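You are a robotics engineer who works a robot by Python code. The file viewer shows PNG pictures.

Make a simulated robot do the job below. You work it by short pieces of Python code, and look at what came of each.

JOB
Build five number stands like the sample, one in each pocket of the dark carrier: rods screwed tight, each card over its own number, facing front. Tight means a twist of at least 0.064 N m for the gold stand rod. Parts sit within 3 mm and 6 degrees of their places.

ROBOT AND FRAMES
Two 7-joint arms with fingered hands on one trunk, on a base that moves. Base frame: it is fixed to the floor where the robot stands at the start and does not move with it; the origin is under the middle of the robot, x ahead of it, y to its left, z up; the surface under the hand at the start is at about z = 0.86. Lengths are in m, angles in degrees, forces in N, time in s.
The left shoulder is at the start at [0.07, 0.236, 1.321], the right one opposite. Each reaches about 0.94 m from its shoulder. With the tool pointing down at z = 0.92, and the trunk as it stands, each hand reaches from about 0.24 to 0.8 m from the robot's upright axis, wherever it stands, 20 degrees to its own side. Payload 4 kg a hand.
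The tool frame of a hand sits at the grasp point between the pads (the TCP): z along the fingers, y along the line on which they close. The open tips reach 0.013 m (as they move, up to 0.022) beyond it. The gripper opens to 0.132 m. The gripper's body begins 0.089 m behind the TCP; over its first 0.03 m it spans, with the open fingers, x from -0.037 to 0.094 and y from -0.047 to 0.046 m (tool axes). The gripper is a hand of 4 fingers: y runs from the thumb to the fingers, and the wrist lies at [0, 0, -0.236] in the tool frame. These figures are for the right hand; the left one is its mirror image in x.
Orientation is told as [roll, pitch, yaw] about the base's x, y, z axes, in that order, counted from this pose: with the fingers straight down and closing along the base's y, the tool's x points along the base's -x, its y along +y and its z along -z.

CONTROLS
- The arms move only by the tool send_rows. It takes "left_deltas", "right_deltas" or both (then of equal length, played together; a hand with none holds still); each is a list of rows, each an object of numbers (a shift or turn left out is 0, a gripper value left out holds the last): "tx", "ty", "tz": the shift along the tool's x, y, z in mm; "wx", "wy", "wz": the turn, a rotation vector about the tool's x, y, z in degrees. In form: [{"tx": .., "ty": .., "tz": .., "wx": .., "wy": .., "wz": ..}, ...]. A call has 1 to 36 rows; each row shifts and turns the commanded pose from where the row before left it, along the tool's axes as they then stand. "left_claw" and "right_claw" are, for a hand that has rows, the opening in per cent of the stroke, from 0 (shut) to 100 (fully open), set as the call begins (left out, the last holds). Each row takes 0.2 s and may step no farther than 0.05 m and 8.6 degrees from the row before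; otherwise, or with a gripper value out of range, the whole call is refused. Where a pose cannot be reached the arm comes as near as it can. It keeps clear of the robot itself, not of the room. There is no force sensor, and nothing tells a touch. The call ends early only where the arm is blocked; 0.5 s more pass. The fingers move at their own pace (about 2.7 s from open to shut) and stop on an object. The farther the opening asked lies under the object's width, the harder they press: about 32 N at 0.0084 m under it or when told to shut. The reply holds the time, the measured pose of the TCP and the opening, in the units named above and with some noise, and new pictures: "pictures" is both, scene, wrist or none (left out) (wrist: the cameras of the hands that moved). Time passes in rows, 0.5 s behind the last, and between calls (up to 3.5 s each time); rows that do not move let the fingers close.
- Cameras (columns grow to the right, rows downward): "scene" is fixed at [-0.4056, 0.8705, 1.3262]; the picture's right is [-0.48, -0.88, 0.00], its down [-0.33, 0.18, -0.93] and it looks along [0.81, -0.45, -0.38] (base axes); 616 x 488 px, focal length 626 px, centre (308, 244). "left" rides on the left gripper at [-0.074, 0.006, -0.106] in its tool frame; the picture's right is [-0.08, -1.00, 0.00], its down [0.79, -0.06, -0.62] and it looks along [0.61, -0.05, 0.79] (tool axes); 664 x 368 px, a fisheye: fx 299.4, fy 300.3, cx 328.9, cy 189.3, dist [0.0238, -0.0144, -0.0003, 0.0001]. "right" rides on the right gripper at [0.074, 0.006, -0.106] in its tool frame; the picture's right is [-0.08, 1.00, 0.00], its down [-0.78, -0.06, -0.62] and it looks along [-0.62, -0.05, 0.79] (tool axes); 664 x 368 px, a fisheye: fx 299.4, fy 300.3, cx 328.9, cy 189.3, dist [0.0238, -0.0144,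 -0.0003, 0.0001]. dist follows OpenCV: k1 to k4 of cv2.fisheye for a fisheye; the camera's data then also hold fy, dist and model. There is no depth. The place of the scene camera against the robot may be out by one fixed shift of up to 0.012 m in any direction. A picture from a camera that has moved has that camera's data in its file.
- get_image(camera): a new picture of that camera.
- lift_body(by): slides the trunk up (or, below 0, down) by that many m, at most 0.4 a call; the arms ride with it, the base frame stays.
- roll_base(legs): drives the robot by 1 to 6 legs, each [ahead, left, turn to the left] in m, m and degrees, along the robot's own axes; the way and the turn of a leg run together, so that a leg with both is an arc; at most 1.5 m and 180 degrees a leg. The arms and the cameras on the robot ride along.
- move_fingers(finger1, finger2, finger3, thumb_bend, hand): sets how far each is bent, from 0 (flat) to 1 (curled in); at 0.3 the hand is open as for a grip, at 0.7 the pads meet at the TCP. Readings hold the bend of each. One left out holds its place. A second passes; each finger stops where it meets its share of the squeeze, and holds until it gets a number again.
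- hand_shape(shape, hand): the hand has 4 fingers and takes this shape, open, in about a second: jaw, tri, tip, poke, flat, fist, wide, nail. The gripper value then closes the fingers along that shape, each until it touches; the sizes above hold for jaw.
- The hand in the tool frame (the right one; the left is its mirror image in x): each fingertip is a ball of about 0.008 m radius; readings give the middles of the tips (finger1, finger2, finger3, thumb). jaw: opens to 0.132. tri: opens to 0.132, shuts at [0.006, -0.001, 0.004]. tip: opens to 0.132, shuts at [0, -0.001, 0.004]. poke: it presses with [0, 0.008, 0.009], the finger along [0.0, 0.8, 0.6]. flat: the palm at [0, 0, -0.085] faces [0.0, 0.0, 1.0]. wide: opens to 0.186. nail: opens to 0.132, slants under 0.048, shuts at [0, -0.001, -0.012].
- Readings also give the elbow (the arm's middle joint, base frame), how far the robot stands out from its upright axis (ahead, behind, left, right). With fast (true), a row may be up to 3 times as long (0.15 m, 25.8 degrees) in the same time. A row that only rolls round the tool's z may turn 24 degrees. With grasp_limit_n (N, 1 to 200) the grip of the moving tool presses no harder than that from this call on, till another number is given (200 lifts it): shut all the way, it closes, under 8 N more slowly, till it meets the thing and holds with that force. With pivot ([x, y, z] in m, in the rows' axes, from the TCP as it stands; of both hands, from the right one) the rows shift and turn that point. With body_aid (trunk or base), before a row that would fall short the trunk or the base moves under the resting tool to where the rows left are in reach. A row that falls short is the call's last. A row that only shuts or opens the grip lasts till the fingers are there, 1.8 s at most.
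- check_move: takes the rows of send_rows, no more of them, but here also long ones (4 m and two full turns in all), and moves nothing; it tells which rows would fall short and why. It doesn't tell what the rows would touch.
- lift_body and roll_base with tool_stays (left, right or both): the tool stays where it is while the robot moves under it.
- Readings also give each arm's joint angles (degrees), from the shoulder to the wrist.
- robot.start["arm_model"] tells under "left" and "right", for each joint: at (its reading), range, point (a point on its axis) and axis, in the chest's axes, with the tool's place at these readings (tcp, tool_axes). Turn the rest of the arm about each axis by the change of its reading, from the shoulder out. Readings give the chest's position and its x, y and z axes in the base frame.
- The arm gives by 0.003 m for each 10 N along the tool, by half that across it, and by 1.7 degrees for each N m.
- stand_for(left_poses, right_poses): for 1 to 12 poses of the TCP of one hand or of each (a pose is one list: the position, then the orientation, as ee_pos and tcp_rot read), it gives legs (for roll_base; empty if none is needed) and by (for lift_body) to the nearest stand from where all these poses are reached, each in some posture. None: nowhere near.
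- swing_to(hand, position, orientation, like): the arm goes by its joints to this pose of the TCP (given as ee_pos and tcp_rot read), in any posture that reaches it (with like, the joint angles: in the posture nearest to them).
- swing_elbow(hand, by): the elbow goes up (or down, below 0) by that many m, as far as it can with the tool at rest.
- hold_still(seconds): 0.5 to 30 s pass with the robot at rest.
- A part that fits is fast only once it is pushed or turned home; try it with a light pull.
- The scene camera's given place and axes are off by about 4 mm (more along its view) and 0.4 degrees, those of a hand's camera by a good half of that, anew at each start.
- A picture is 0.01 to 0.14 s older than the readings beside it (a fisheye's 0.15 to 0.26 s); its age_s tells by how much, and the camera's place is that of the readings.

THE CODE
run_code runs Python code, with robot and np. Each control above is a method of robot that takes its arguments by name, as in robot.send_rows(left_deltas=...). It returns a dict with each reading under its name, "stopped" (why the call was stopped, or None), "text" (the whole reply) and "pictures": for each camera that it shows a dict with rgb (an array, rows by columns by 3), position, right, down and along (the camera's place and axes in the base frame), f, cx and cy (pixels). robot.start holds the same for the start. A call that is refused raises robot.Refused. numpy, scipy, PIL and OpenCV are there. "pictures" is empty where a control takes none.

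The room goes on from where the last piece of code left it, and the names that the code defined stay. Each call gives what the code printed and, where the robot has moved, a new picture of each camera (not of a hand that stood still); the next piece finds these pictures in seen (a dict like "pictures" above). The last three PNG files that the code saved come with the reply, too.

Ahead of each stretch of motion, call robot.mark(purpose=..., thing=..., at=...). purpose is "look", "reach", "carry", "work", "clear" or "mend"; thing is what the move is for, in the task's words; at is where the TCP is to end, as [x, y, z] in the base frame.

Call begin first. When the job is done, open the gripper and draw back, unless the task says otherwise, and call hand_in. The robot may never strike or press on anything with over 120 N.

Request:
begin()

```text
The code runs in /workdir/runs/start0.
clock: 0.0
left_ee_pos: [0.332, 0.4517, 1.1398]
left_tcp_rot: [-0.1, 0.1, -0.1]
left_finger_gap: 0.1319
left_shape: jaw
left_bend: [0.3, 0.3, 0.3, 0.3]
left_fingertips: [[-0.0231, 0.0733, 0.0048], [-0.0002, 0.0736, 0.0051], [0.023, 0.074, 0.0042], [0.0003, -0.0754, 0.0042]]
left_joint angles: [13.4, 126.6, -11.9, 130.8, -67.9, 28.7, -141.7]
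left_elbow: [0.0555, 0.5177, 1.5213]
right_ee_pos: [0.5542, 0.0825, 1.1201]
right_tcp_rot: [-0.2, 0.1, -0.1]
right_finger_gap: 0.1318
right_shape: jaw
right_bend: [0.3, 0.3, 0.3, 0.3]
right_fingertips: [[0.0231, 0.0739, 0.0053], [-0.0006, 0.0743, 0.0051], [-0.0228, 0.0732, 0.0042], [0.0003, -0.0743, 0.0043]]
right_joint angles: [121.4, -9.3, -119.3, 71.7, -66.5, 39.8, 81.3]
right_elbow: [0.3645, -0.1538, 1.4816]
trunk travel left (down, up): [-0.8, 0.14]
robot x, y, heading: [0.0036, 0.0009, 0.1]
stands out: [0.602, 0.288, 0.605, 0.299]
chest position: [0.0048, 0.0028, 1.3206]
chest axes: [[1.0, 0.0, -0.0028], [0.0, 1.0, -0.0021], [0.0028, 0.0021, 1.0]]
at 0 s; pictures: scene, right, left
```

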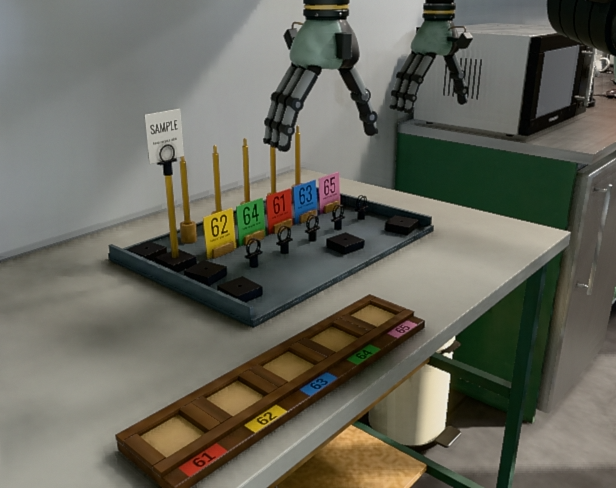

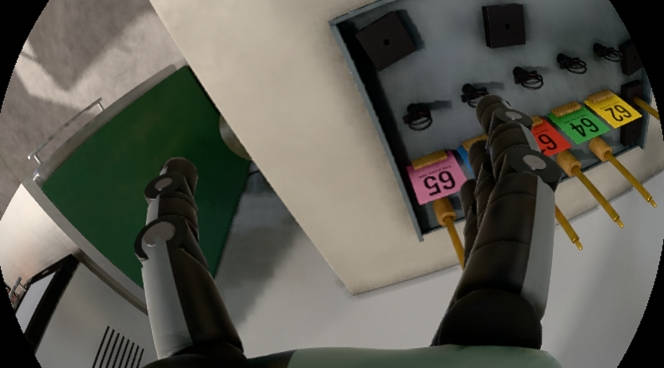

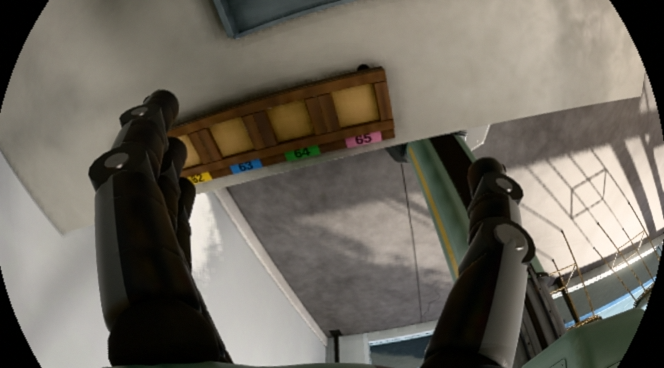

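```python
import numpy as np, cv2, json, os
from PIL import Image
print(robot.start.keys())
for k,v in robot.start.items():
    if k not in('pictures','text'): print(k, v)
for k,p in robot.start['pictures'].items():
    print(k, {a:(b if a!='rgb' else b.shape) for a,b in p.items()})
print([m for m in dir(robot) if not m.startswith('_')])
P=robot.start['pictures']
def crop(p,x0,y0,x1,y1,s,name):
    im=p['rgb'] if isinstance(p,dict) else p
    c=cv2.resize(np.ascontiguousarray(im[y0:y1,x0:x1]),None,fx=s,fy=s,interpolation=cv2.INTER_CUBIC)
    Image.fromarray(c).save(name)
crop(P['scene'],100,95,440,335,4,'a.png')
crop(P['right'],320,0,664,260,4,'b.png')
crop(P['scene'],100,280,440,488,4,'c.png')
print(os.getcwd(), os.listdir('.'))
```

```text
dict_keys(['stopped', 'text', 'clock', 'left_ee_pos', 'left_tcp_rot', 'left_finger_gap', 'left_shape', 'left_bend', 'left_fingertips', 'left_joint angles', 'left_elbow', 'right_ee_pos', 'right_tcp_rot', 'right_finger_gap', 'right_shape', 'right_bend', 'right_fingertips', 'right_joint angles', 'right_elbow', 'trunk travel left (down, up)', 'robot x, y, heading', 'stands out', 'chest position', 'chest axes', 'pictures', 'arm_model'])
stopped None
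clock 0.0
left_ee_pos [0.332, 0.4517, 1.1398]
left_tcp_rot [-0.1, 0.1, -0.1]
left_finger_gap 0.1319
left_shape jaw
left_bend [0.3, 0.3, 0.3, 0.3]
left_fingertips [[-0.0231, 0.0733, 0.0048], [-0.0002, 0.0736, 0.0051], [0.023, 0.074, 0.0042], [0.0003, -0.0754, 0.0042]]
left_joint angles [13.4, 126.6, -11.9, 130.8, -67.9, 28.7, -141.7]
left_elbow [0.0555, 0.5177, 1.5213]
right_ee_pos [0.5542, 0.0825, 1.1201]
right_tcp_rot [-0.2, 0.1, -0.1]
right_finger_gap 0.1318
right_shape jaw
right_bend [0.3, 0.3, 0.3, 0.3]
right_fingertips [[0.0231, 0.0739, 0.0053], [-0.0006, 0.0743, 0.0051], [-0.0228, 0.0732, 0.0042], [0.0003, -0.0743, 0.0043]]
right_joint angles [121.4, -9.3, -119.3, 71.7, -66.5, 39.8, 81.3]
right_elbow [0.3645, -0.1538, 1.4816]
trunk travel left (down, up) [-0.8, 0.14]
robot x, y, heading [0.0036, 0.0009, 0.1]
stands out [0.602, 0.288, 0.605, 0.299]
chest position [0.0048, 0.0028, 1.3206]
chest axes [[1.0, 0.0, -0.0028], [0.0, 1.0, -0.0021], [0.0028, 0.0021, 1.0]]
arm_model {'left': {'at': [13.45, 126.61, -11.88, 130.84, -67.92, 28.74, -141.69], 'range': [[-66.0, 170.0], [-23.0, 147.0], [-147.0, 147.0], [2.0, 144.0], [-84.0, 84.0], [-115.0, 115.0], [-172.0, 172.0]], 'point': [[0.0663, 0.1594, 0.0008], [0.0663, 0.2327, 0.001], [0.0517, 0.3162, 0.0615], [0.0486, 0.5149, 0.2051], [0.3012, 0.4156, 0.1286], [0.3249, 0.4455, 0.06], [0.3251, 0.4456, 0.005]], 'axis': [[0.0, -1.0, -0.0021], [0.9719, -0.0005, 0.2353], [0.1403, -0.8015, -0.5813], [-0.0152, 0.5853, -0.8107], [-0.5412, -0.6865, -0.4855], [-0.7848, 0.6198, -0.0016], [-0.0046, -0.0032, 1.0]], 'slides': [False, False, False, False, False, False, False], 'tcp': [0.3259, 0.4462, -0.1763], 'tool_axes': [[-1.0, -0.0002, -0.0046], [-0.0002, 1.0, 0.0032], [0.0046, 0.0032, -1.0]]}, 'right': {'at': [121.39, -9.31, -119.27,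 71.73, -66.49, 39.84, 81.33], 'range': [[-66.0, 170.0], [-23.0, 147.0], [-147.0, 147.0], [2.0, 144.0], [-84.0, 84.0], [-115.0, 115.0], [-172.0, 172.0]], 'point': [[0.0663, -0.1651, 0.0001], [0.0663, -0.2383, 0.0], [0.1539, -0.2216, 0.0538], [0.3627, -0.1555, 0.1641], [0.4963, 0.0843, 0.0997], [0.5463, 0.0769, 0.0396], [0.5465, 0.077, -0.0154]], 'axis': [[0.0, -1.0, -0.0021], [0.5232, 0.0018, -0.8522], [0.841, 0.1607, 0.5167], [-0.5238, 0.481, 0.703], [0.7561, -0.1176, 0.6438], [0.1508, 0.9886, 0.0034], [0.0046, 0.0028, -1.0]], 'slides': [False, False, False, False, False, False, False], 'tcp': [0.5474, 0.0775, -0.1967], 'tool_axes': [[-1.0, 0.0, -0.0046], [0.0, 1.0, 0.0028], [0.0046, 0.0028, -1.0]]}}
scene {'position': array([-0.4056,  0.8705,  1.3262]), 'right': array([-0.4817, -0.8764,  0.    ]), 'down': array([-0.3313,  0.1821, -0.9258]), 'along': array([ 0.8113, -0.4459, -0.3781]), 'f': 625.9, 'cx': 308.0, 'cy': 244.0, 'age_s': 0.04, 'rgb': (488, 616, 3)}
right {'position': array([0.4795, 0.0895, 1.2259]), 'right': array([ 0.078 ,  0.997 , -0.0022]), 'down': array([ 0.7853, -0.06  ,  0.6161]), 'along': array([ 0.6142, -0.0498, -0.7876]), 'f': 299.4, 'cx': 328.9, 'cy': 189.3, 'fy': 300.3, 'dist': array([ 0.0238, -0.0144, -0.0003,  0.0001]), 'model': 'fisheye', 'age_s': 0.208, 'rgb': (368, 664, 3)}
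left {'position': array([0.4055, 0.4564, 1.2458]), 'right': array([ 0.0776, -0.997 ,  0.002 ]), 'down': array([-0.784 , -0.0598,  0.6179]), 'along': array([-0.6159, -0.0496, -0.7862]), 'f': 299.4, 'cx': 328.9, 'cy': 189.3, 'fy': 300.3, 'dist': array([ 0.0238, -0.0144, -0.0003,  0.0001]), 'model': 'fisheye', 'age_s': 0.17, 'rgb': (368, 664, 3)}
['Refused', 'start']
/workdir/runs/start0 ['now.json', '.link', '.new', 'a.png', '.mark', 'c.png', '.shown', 'printed.txt', 'pics', 'b.png']
at 0 s; pictures: a.png, b.png, c.png
```

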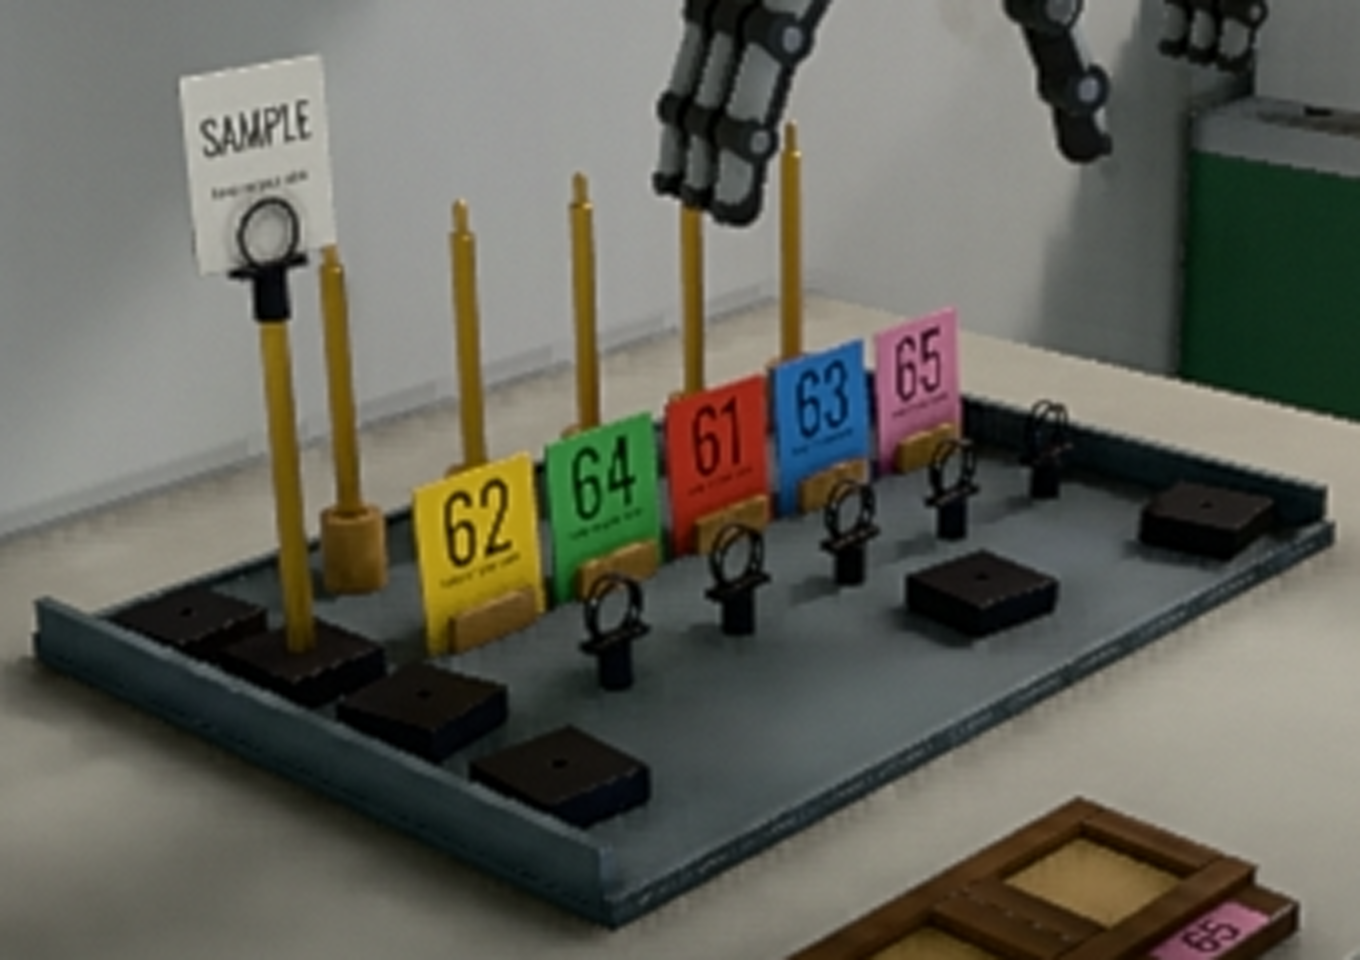

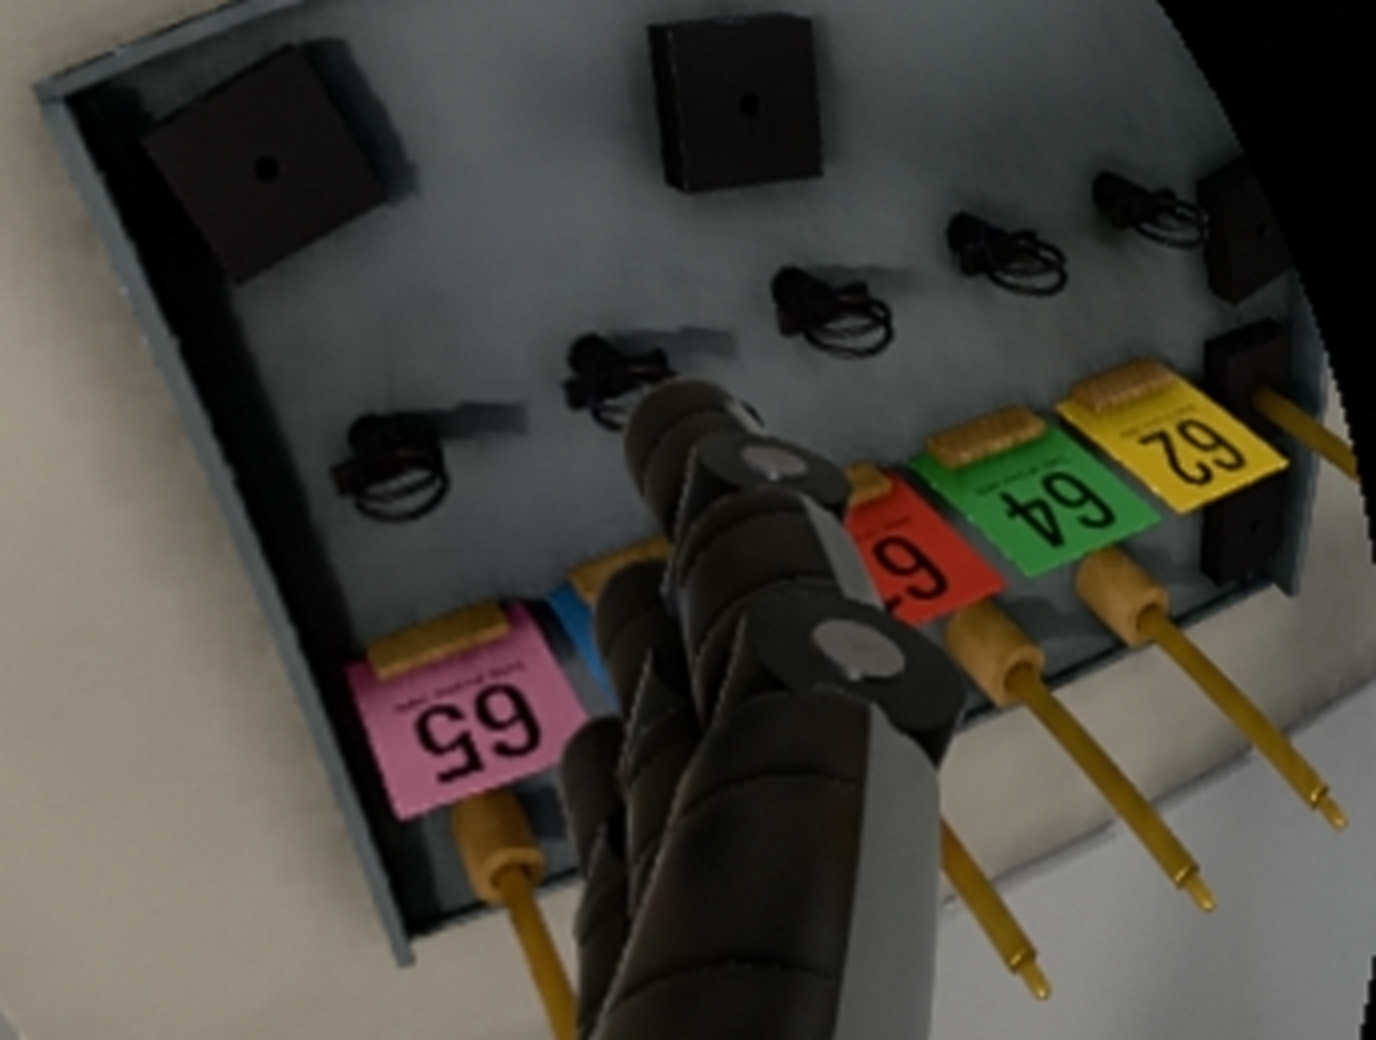

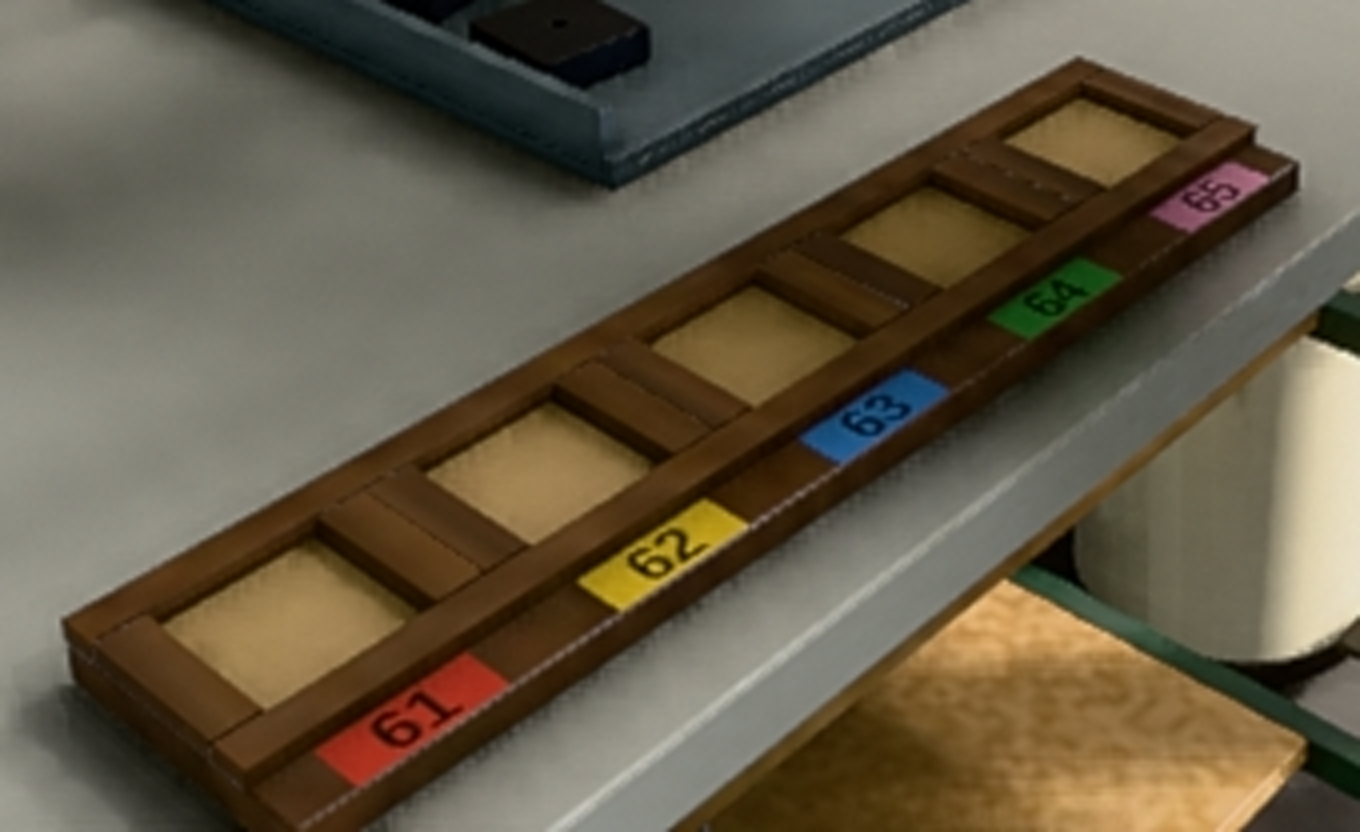

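```python
from scipy.spatial.transform import Rotation as Rot
from scipy.optimize import least_squares
np.set_printoptions(precision=4,suppress=True,linewidth=160)
def camR(p): return np.array([p['right'],p['down'],p['along']]).T
def ray(p,u,v):
    if p.get('model')=='fisheye':
        x=(u-p['cx'])/p['f']; y=(v-p['cy'])/p['fy']; td=np.hypot(x,y); t=td; k=p['dist']
        for i in range(20):
            t=td/(1+k[0]*t**2+k[1]*t**4+k[2]*t**6+k[3]*t**8)
        d=np.array([np.sin(t)*x/max(td,1e-9),np.sin(t)*y/max(td,1e-9),np.cos(t)])
    else:
        d=np.array([(u-p['cx'])/p['f'],(v-p['cy'])/p['f'],1.]); d/=np.linalg.norm(d)
    return camR(p)@d
def proj(p,X):
    X=np.asarray(X,float); c=(X-np.array(p['position']))@camR(p)
    if p.get('model')=='fisheye':
        r=np.hypot(c[...,0],c[...,1]); t=np.arctan2(r,c[...,2]); k=p['dist']
        td=t*(1+k[0]*t**2+k[1]*t**4+k[2]*t**6+k[3]*t**8); r=np.maximum(r,1e-12)
        return np.stack([p['cx']+p['f']*td*c[...,0]/r,p['cy']+p['fy']*td*c[...,1]/r],-1)
    return np.stack([p['cx']+p['f']*c[...,0]/c[...,2],p['cy']+p['f']*c[...,1]/c[...,2]],-1)
def onz(p,u,v,z):
    d=ray(p,u,v); o=np.array(p['position']); return o+d*(z-o[2])/d[2]
def tri(obs):
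    A=np.zeros((3,3));b=np.zeros(3)
    for p,u,v in obs:
        d=ray(p,u,v);M=np.eye(3)-np.outer(d,d);A+=M;b+=M@np.array(p['position'])
    X=np.linalg.solve(A,b)
    return X,[np.round(proj(p,X)-[u,v],1) for p,u,v in obs]
def avg(cam,n=6):
    ps=[robot.get_image(camera=cam)['pictures'][cam] for i in range(n)]
    q=dict(ps[-1]); q['rgb']=np.clip(np.mean([p['rgb'].astype(float) for p in ps],0)+.5,0,255).astype(np.uint8)
    q['frgb']=np.mean([p['rgb'].astype(np.float32) for p in ps],0)
    for k in('position','right','down','along'): q[k]=np.mean([p[k] for p in ps],0)
    return q
r=robot.get_image(camera='scene'); print(r['text'])
S0=avg('scene',8);R0=avg('right',8);L0=avg('left',8)
def crop(p,x0,y0,x1,y1,s,name,gamma=1.0,grid=10,pts=None,lines=None):
    im=p.get('frgb',p['rgb']) if isinstance(p,dict) else p
    x0=max(0,int(x0));y0=max(0,int(y0));x1=min(im.shape[1],int(x1));y1=min(im.shape[0],int(y1))
    c=cv2.resize(np.ascontiguousarray(im[y0:y1,x0:x1]).astype(np.float32),None,fx=s,fy=s,interpolation=cv2.INTER_CUBIC)
    c=(255*(np.clip(c,0,255)/255)**gamma).astype(np.uint8)
    f=lambda u,v:(int(round((u-x0+.5)*s-.5)),int(round((v-y0+.5)*s-.5)))
    if grid:
        for u in range((x0//grid+1)*grid,x1,grid):
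            a=f(u,y0)[0];cv2.line(c,(a,0),(a,6),(255,255,0),1)
            if s*grid>=40 or u%(2*grid)==0: cv2.putText(c,str(u),(a-12,18),0,.4,(255,255,0),1)
        for v in range((y0//grid+1)*grid,y1,grid):
            a=f(x0,v)[1];cv2.line(c,(0,a),(6,a),(255,255,0),1);cv2.putText(c,str(v),(8,a+4),0,.4,(255,255,0),1)
    if pts is not None:
        for u,v in pts: cv2.drawMarker(c,f(u,v),(0,255,255),cv2.MARKER_CROSS,7,1)
    if lines is not None:
        for l in lines: cv2.polylines(c,[np.array([f(u,v) for u,v in l])],False,(0,255,0),1,cv2.LINE_AA)
    if name: Image.fromarray(c).save(name)
    return c
crop(S0,100,100,270,310,6,'a.png',0.65)
crop(S0,240,120,440,280,7,'b.png',0.65)
crop(L0,160,50,410,200,6,'c.png',0.65)
print(robot.get_image(camera='scene')['clock'] if 'clock' in r else r.keys())
```

```text
taken
dict_keys(['stopped', 'text', 'taken', 'pictures'])
at 0 s; pictures: a.png, b.png, c.png
```

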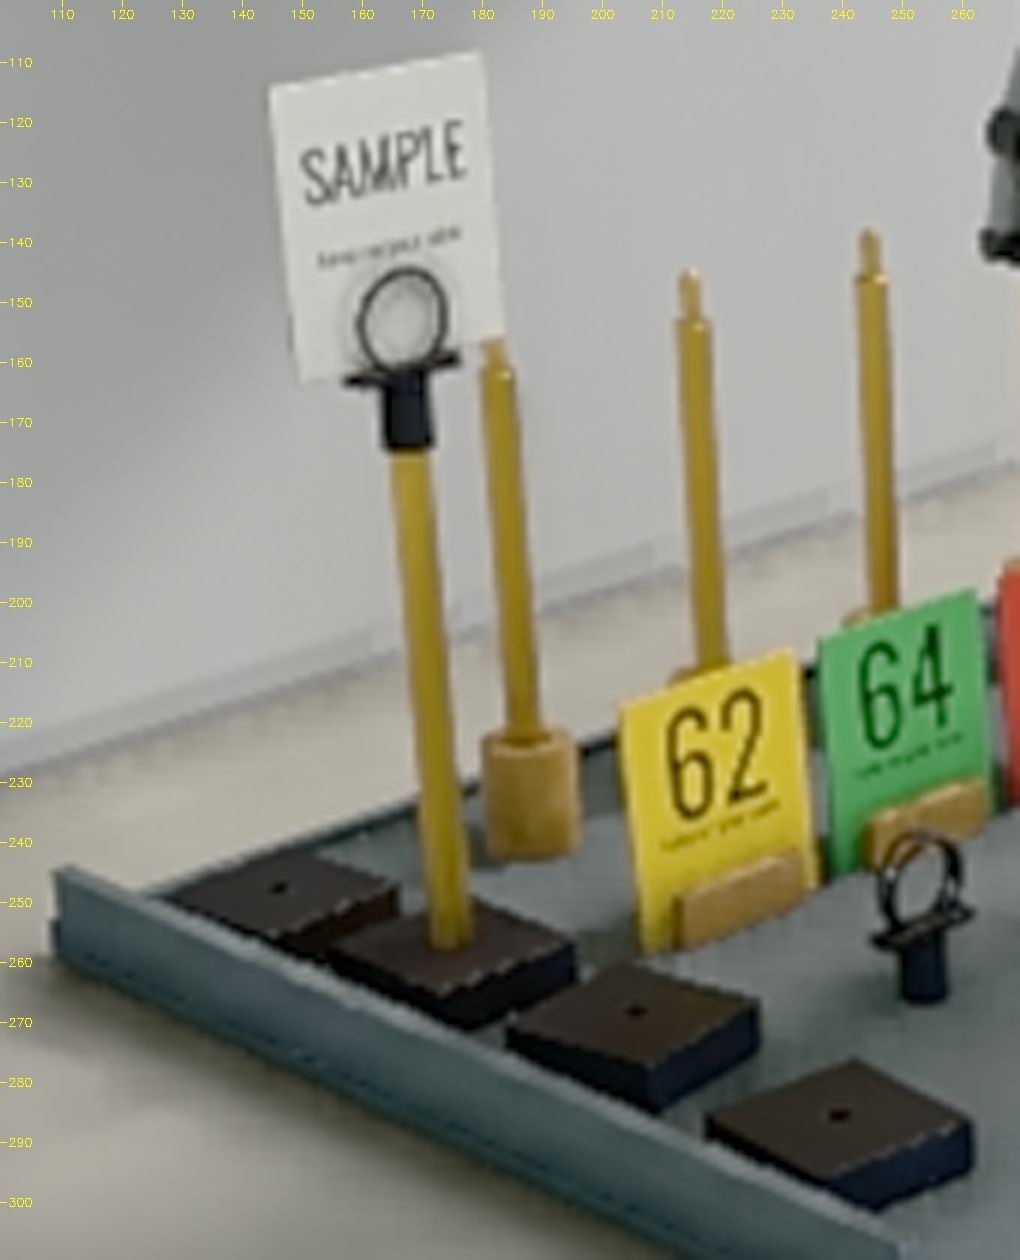

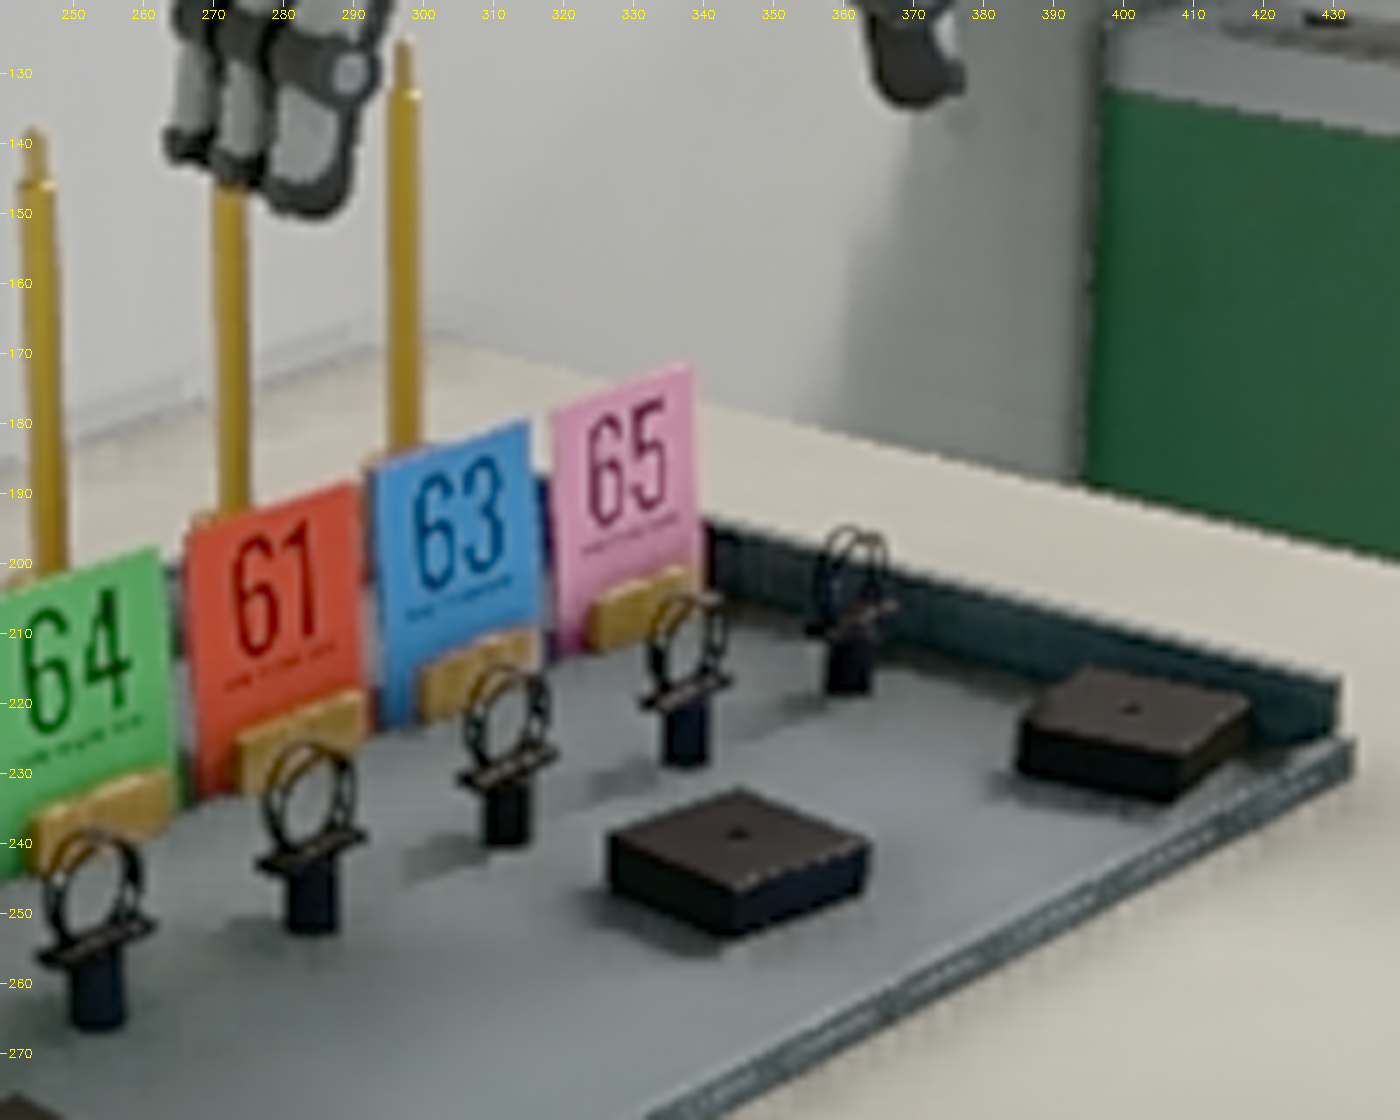

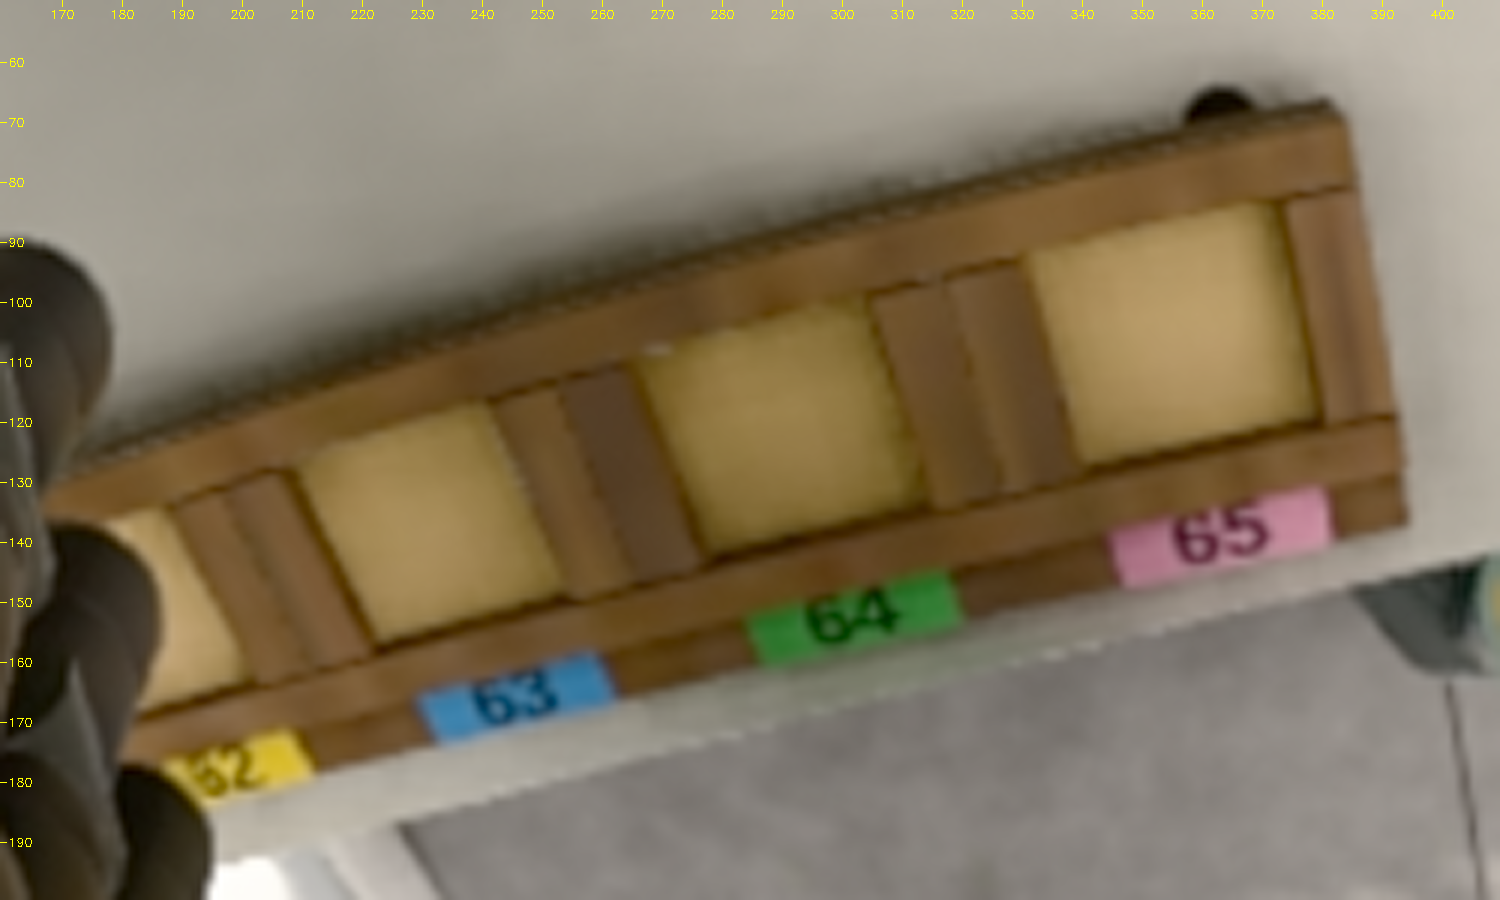

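```python
crop(R0,320,0,500,140,8,'a.png',0.6)
crop(R0,480,0,664,260,6,'b.png',0.6)
crop(S0,260,285,440,410,8,'c.png',0.7)
```

```text
at 0 s; pictures: a.png, b.png, c.png
```

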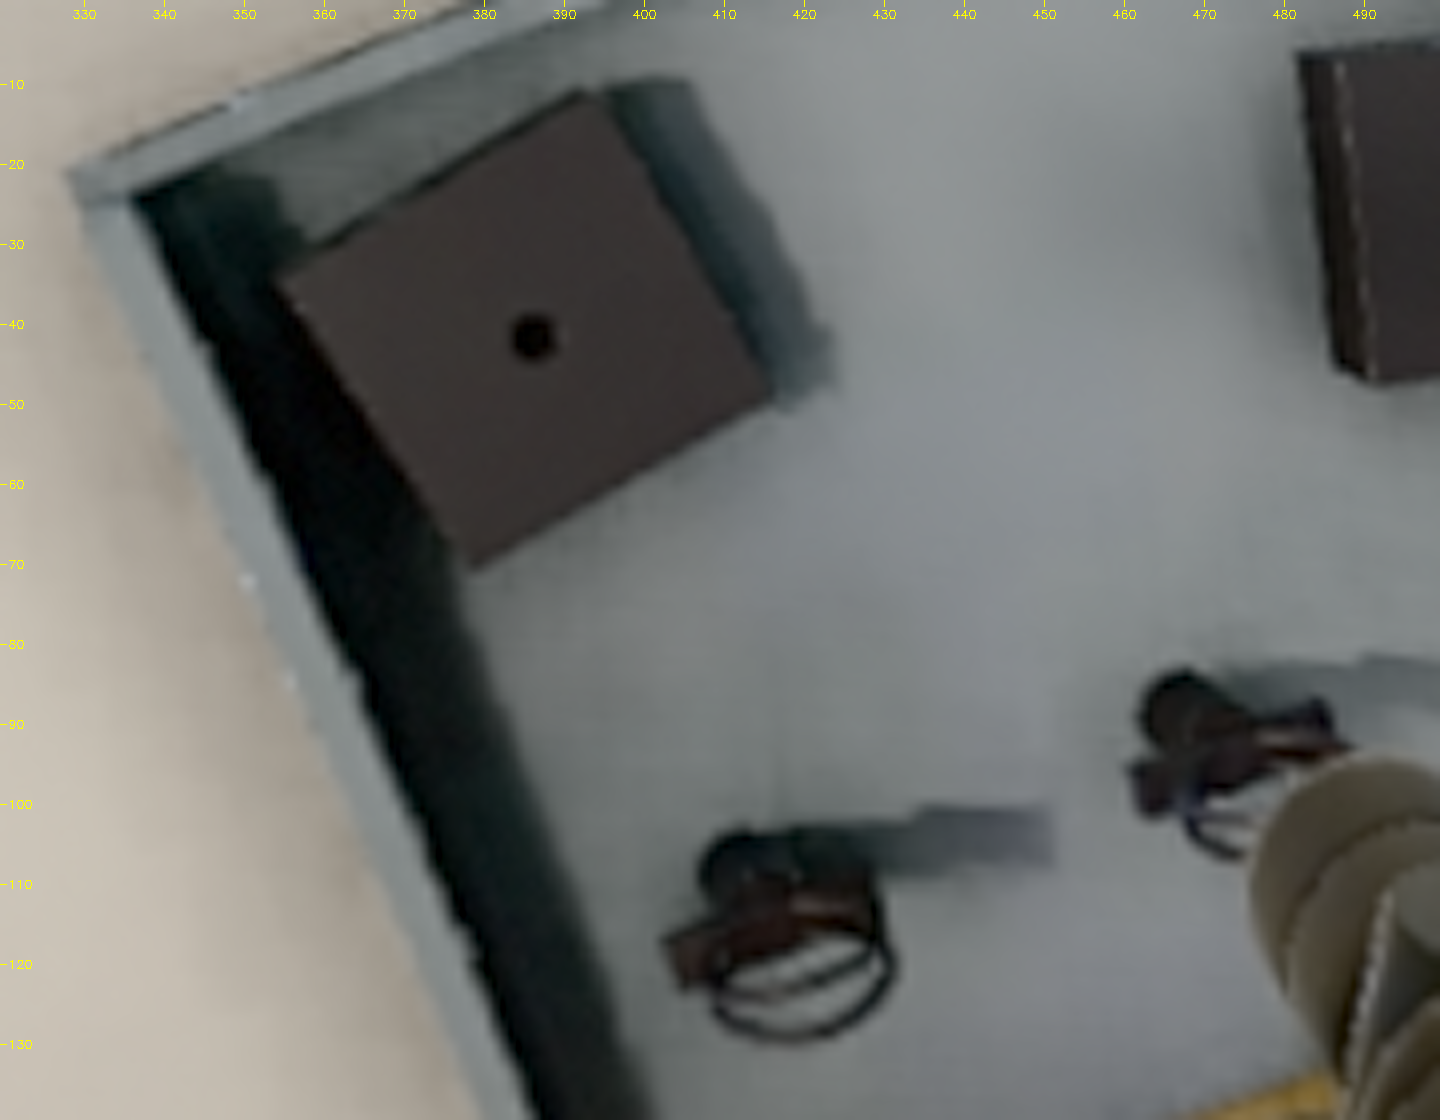

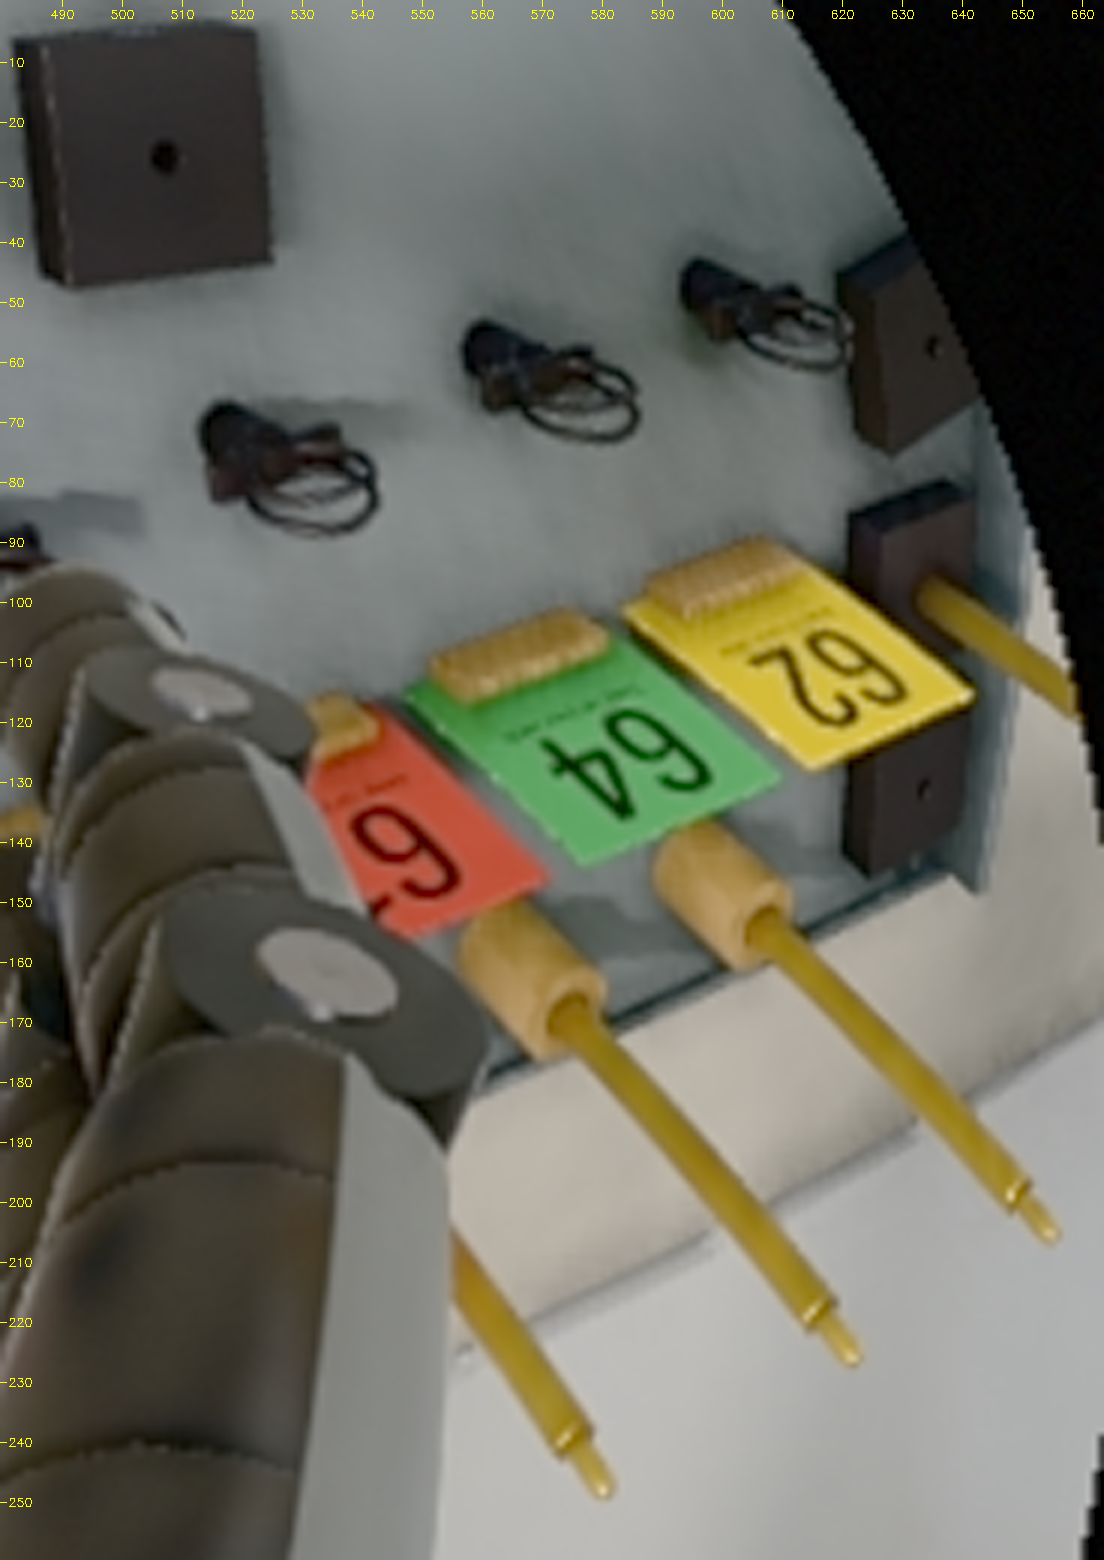

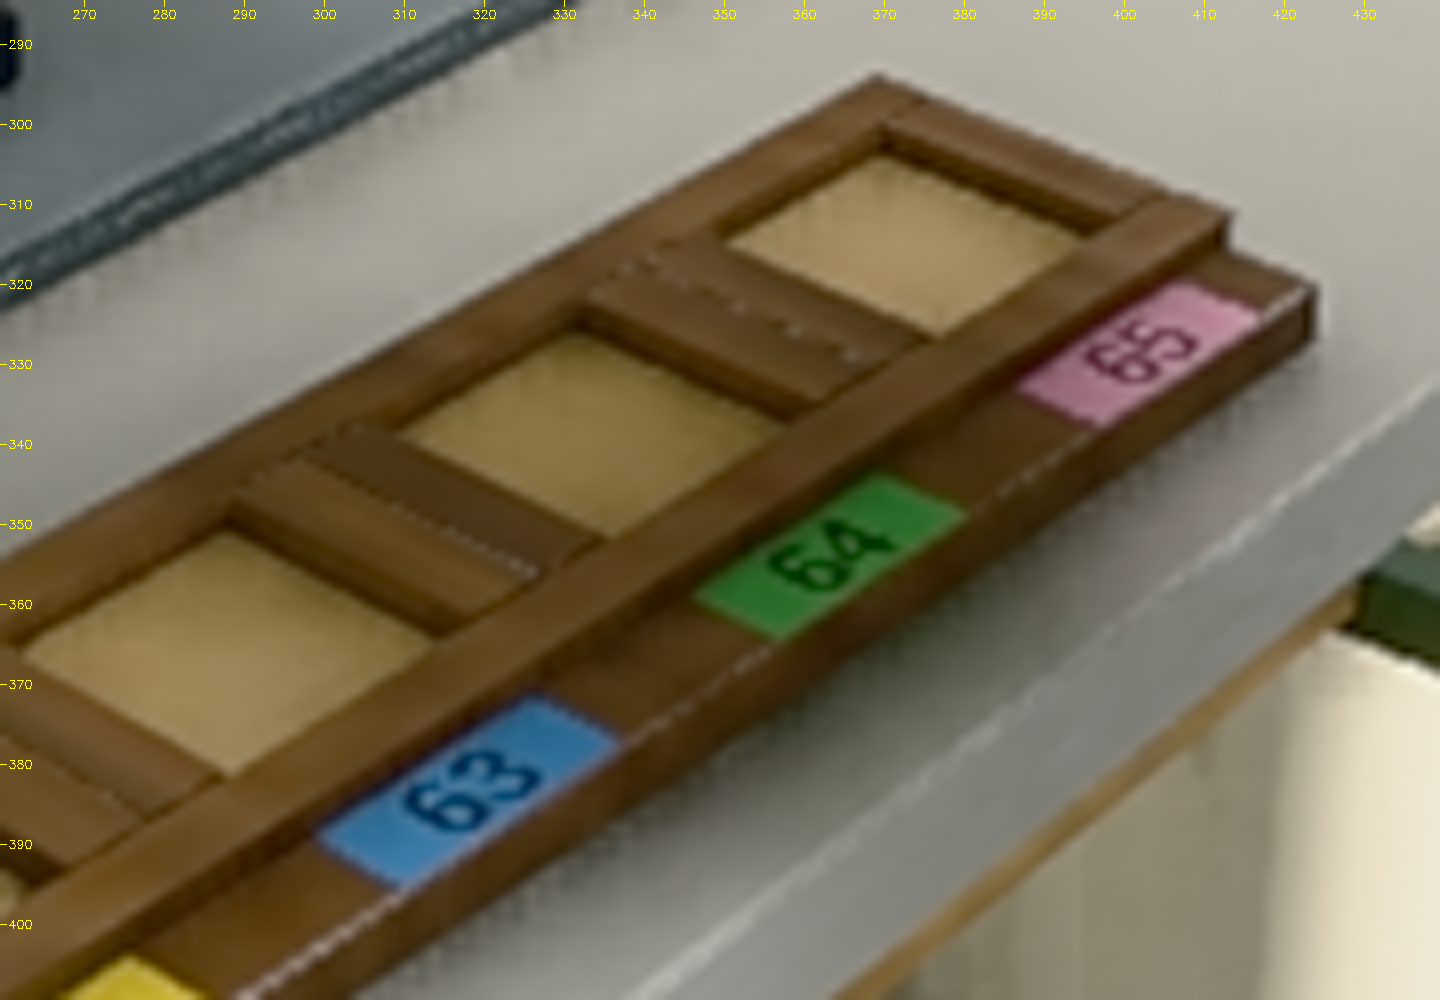

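```python
SR={'hA':((401.2,220.7),(386.1,41.6)),'hB':((345,238.6),(507,25.8)),'hD':((205.7,268.2),(635.3,57.5)),'hE':((146.2,247.6),(633.6,131)),
'r2tip':((214.5,144.5),(622,226.5)),'r3tip':((244.5,138),(580.5,248.7)),'r1sh':((182.5,161.3),(649,198.5)),'r2sh':((215,153),(616,218.3)),'r3sh':((244.8,145.7),(575,239.5)),
'c62l':((202.8,216.7),(642,115.3)),'c62r':((231.8,207.7),(614.6,128.3)),'c64l':((235.8,206.2),(609.8,129.2)),'c64r':((262.2,197.8),(577,143.8)),'c61l':((265.8,195.8),(571.3,145.5)),
'c65r':((338.5,171.5),(419,204.5)),'Bc1':((345.2,232.2),(491.7,47.8)),'Bc2':((326.3,239.3),(525.2,43.3)),'Bc4':((364,240.2),(486.8,6.5)),'Ac1':((394,215),(378.5,71)),'Ac2':((385,223.3),(417,48.7))}
SL={'cbr':((369.3,293.8),(384,69.5)),'l65r':((417,324),(382,140.5)),'l65l':((397,338),(347,147.5)),'l64r':((380.3,349),(320,152.5)),'l64l':((357,364.5),(287,160.5)),'l63r':((337.3,377.2),(262.3,166)),'l63l':((309.5,395.5),(233,173.8)),'cfr':((424.3,320),(394.6,137))}
for k,(a,b) in SR.items(): print(k,*tri([(S0,*a),(R0,*b)]))
for k,(a,b) in SL.items(): print(k,*tri([(S0,*a),(L0,*b)]))
```

```text
hA [0.5377 0.1431 0.897 ] [array([-1.7, -0.5]), array([-2.4, -2.1])]
hB [0.5125 0.2898 0.8958] [array([-1.3, -0.7]), array([-1.6, -1.7])]
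hD [0.515  0.5614 0.8936] [array([-0.8, -0.8]), array([-0.7, -0.9])]
hE [0.647  0.6247 0.8945] [array([-0.2, -0.2]), array([-0.1, -0.2])]
r2tip [0.7103 0.4599 1.0493] [array([0.3, 0.8]), array([0.5, 1. ])]
r3tip [0.7366 0.3867 1.0494] [array([0.2, 0.5]), array([0.4, 0.7])]
r1sh [0.6836 0.5333 1.0321] [array([0.3, 0.7]), array([0.4, 0.8])]
r2sh [0.7101 0.46   1.0331] [array([0.2, 0.7]), array([0.5, 0.8])]
r3sh [0.7362 0.3868 1.0337] [array([0.2, 0.6]), array([0.4, 0.8])]
c62l [0.5889 0.5345 0.9562] [array([-0.2, -0.1]), array([-0.1, -0.2])]
c62r [0.6137 0.4702 0.9554] [array([-0.4, -0.5]), array([-0.4, -0.6])]
c64l [0.6164 0.4606 0.9552] [array([-0.1, -0.1]), array([-0.1, -0.1])]
c64r [0.6392 0.3972 0.9557] [array([-0.4, -0.5]), array([-0.5, -0.7])]
c61l [0.6423 0.3874 0.9565] [array([-0.1, -0. ]), array([-0.1, -0.1])]
c65r [0.7175 0.1788 0.9592] [array([-0.5, -0.4]), array([-0.7, -0.9])]
Bc1 [0.5413 0.2716 0.8956] [array([-1.3, -0.8]), array([-1.7, -1.8])]
Bc2 [0.5309 0.3199 0.8942] [array([-1.4, -1. ]), array([-1.8, -2. ])]
Bc4 [0.4926 0.2613 0.8941] [array([-1.5, -0.7]), array([-2., -2.])]
Ac1 [0.5718 0.1349 0.8969] [array([-1.2, -0.4]), array([-1.7, -1.6])]
Ac2 [0.5456 0.1776 0.8957] [array([-2. , -0.8]), array([-2.8, -2.6])]
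cbr [0.3108 0.3755 0.8874] [array([-3.9,  1.2]), array([4.2, 3. ])]
l65r [0.2082 0.3612 0.8808] [array([-3.4,  1.5]), array([3. , 2.3])]
l65l [0.1921 0.4087 0.8801] [array([-3.9,  1.3]), array([3.3, 2.3])]
l64r [0.1805 0.4456 0.8801] [array([-4.7,  1.2]), array([3.7, 2.5])]
l64l [0.1642 0.4929 0.8806] [array([-4.8,  0.9]), array([3.6, 2.2])]
l63r [0.1525 0.5298 0.881 ] [array([-5.2,  0.6]), array([3.8, 2.1])]
l63l [0.1361 0.5774 0.8814] [array([-5. ,  0.2]), array([3.4, 1.7])]
cfr [0.2144 0.3434 0.8791] [array([-3.6,  1.6]), array([3.2, 2.5])]
at 0 s; pictures: none, as the robot has not moved
```

```python
def adj(p,d):
    q=dict(p); R=camR(p); R2=R@Rot.from_rotvec(d[3:6]).as_matrix()
    q['position']=np.array(p['position'])+R@d[:3]; q['right'],q['down'],q['along']=R2.T
    return q
names=list(SR)+list(SL)
X0=np.array([tri([(S0,*a),(R0,*b)])[0] for a,b in SR.values()]+[tri([(S0,*a),(L0,*b)])[0] for a,b in SL.values()])
def res(x):
    s,r,l=adj(S0,x[:6]),adj(R0,x[6:12]),adj(L0,x[12:18]);X=x[18:].reshape(-1,3);o=[]
    for i,k in enumerate(names):
        a,b=(SR.get(k) or SL.get(k)); o+=list((proj(s,X[i])-a)/.4)+list((proj(r if k in SR else l,X[i])-b)/.4)
    o+=list(x[:3]/.007)+list(x[3:6]/np.radians(.3))
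    for j in(6,12): o+=list(x[j:j+3]/.0018)+list(x[j+3:j+6]/np.radians(.18))
    for grp in (['hA','hB','hD','hE','Bc1','Bc2','Bc4','Ac1','Ac2'],['r1sh','r2sh','r3sh'],['l65r','l65l','l64r','l64l','l63r','l63l'],['c62l','c62r','c64l','c64r','c61l','c65r']):
        z=np.array([X[names.index(g),2] for g in grp]); o+=list((z-z.mean())/.0003)
    return np.array(o)
sol=least_squares(res,np.r_[np.zeros(18),X0.ravel()],x_scale=1e-3)
x=sol.x;print(sol.cost,x[:18].reshape(3,6))
S1,R1,L1=adj(S0,x[:6]),adj(R0,x[6:12]),adj(L0,x[12:18]); dS=x[:6].copy()
TH=np.radians(19.8);U=np.array([np.cos(TH),np.sin(TH),0]);V=np.array([-np.sin(TH),np.cos(TH),0]);Z=np.array([0,0,1.])
def uv(X): return np.array([X@U,X@V,X[2]])
def W(u,v,z): return u*U+v*V+z*Z
for k,X in zip(names,x[18:].reshape(-1,3)): print(k,X,uv(X))
crop(L0,330,100,664,368,4,'a.png',0.6,20)
crop(S0,320,200,616,488,4,'b.png',0.6,20)
crop(S0,105,360,300,488,7,'c.png',0.7)
```

```text
20.9039585945505 [[-0.0125 -0.0014 -0.0014 -0.006   0.0016 -0.0031]
 [ 0.0001  0.0006 -0.0005 -0.0016 -0.0001 -0.0017]
 [ 0.0008 -0.0001  0.0011  0.      0.0008 -0.0005]]
hA [0.5427 0.1472 0.8881] [ 0.5605 -0.0453  0.8881]
hB [0.5158 0.2971 0.8881] [0.5859 0.1049 0.8881]
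hD [0.5166 0.5716 0.888 ] [0.6797 0.3628 0.888 ]
hE [0.6506 0.6352 0.8881] [0.8273 0.3773 0.8881]
r2tip [0.7163 0.4702 1.0439] [0.8332 0.1997 1.0439]
r3tip [0.7445 0.3961 1.0435] [0.8346 0.1205 1.0435]
r1sh [0.6879 0.544  1.0273] [0.8316 0.2788 1.0273]
r2sh [0.7162 0.4702 1.0274] [0.8331 0.1998 1.0274]
r3sh [0.744  0.3961 1.0274] [0.8342 0.1206 1.0274]
c62l [0.592  0.5452 0.9498] [0.7417 0.3125 0.9498]
c62r [0.6176 0.4803 0.9495] [0.7438 0.2427 0.9495]
c64l [0.6202 0.4705 0.9494] [0.7429 0.2326 0.9494]
c64r [0.6444 0.4064 0.9494] [0.7439 0.1641 0.9494]
c61l [0.6475 0.3965 0.9495] [0.7436 0.1538 0.9495]
c65r [0.729  0.1834 0.9495] [ 0.748  -0.0744  0.9495]
Bc1 [0.5453 0.2785 0.888 ] [0.6074 0.0773 0.888 ]
Bc2 [0.5343 0.3275 0.8879] [0.6137 0.1272 0.8879]
Bc4 [0.4954 0.2676 0.8879] [0.5568 0.084  0.8879]
Ac1 [0.5775 0.1384 0.888 ] [ 0.5903 -0.0654  0.888 ]
Ac2 [0.5508 0.1827 0.888 ] [ 0.5801 -0.0146  0.888 ]
cbr [0.3129 0.3797 0.8846] [0.423  0.2512 0.8846]
l65r [0.2108 0.365  0.8783] [0.322  0.272  0.8783]
l65l [0.1944 0.4127 0.8781] [0.3227 0.3224 0.8781]
l64r [0.1825 0.4496 0.8781] [0.3241 0.3612 0.8781]
l64l [0.1659 0.4971 0.8781] [0.3245 0.4115 0.8781]
l63r [0.1538 0.5342 0.8782] [0.3257 0.4505 0.8782]
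l63l [0.1371 0.5823 0.8783] [0.3262 0.5014 0.8783]
cfr [0.217  0.3474 0.8773] [0.3219 0.2533 0.8773]
at 0 s; pictures: a.png, b.png, c.png
```

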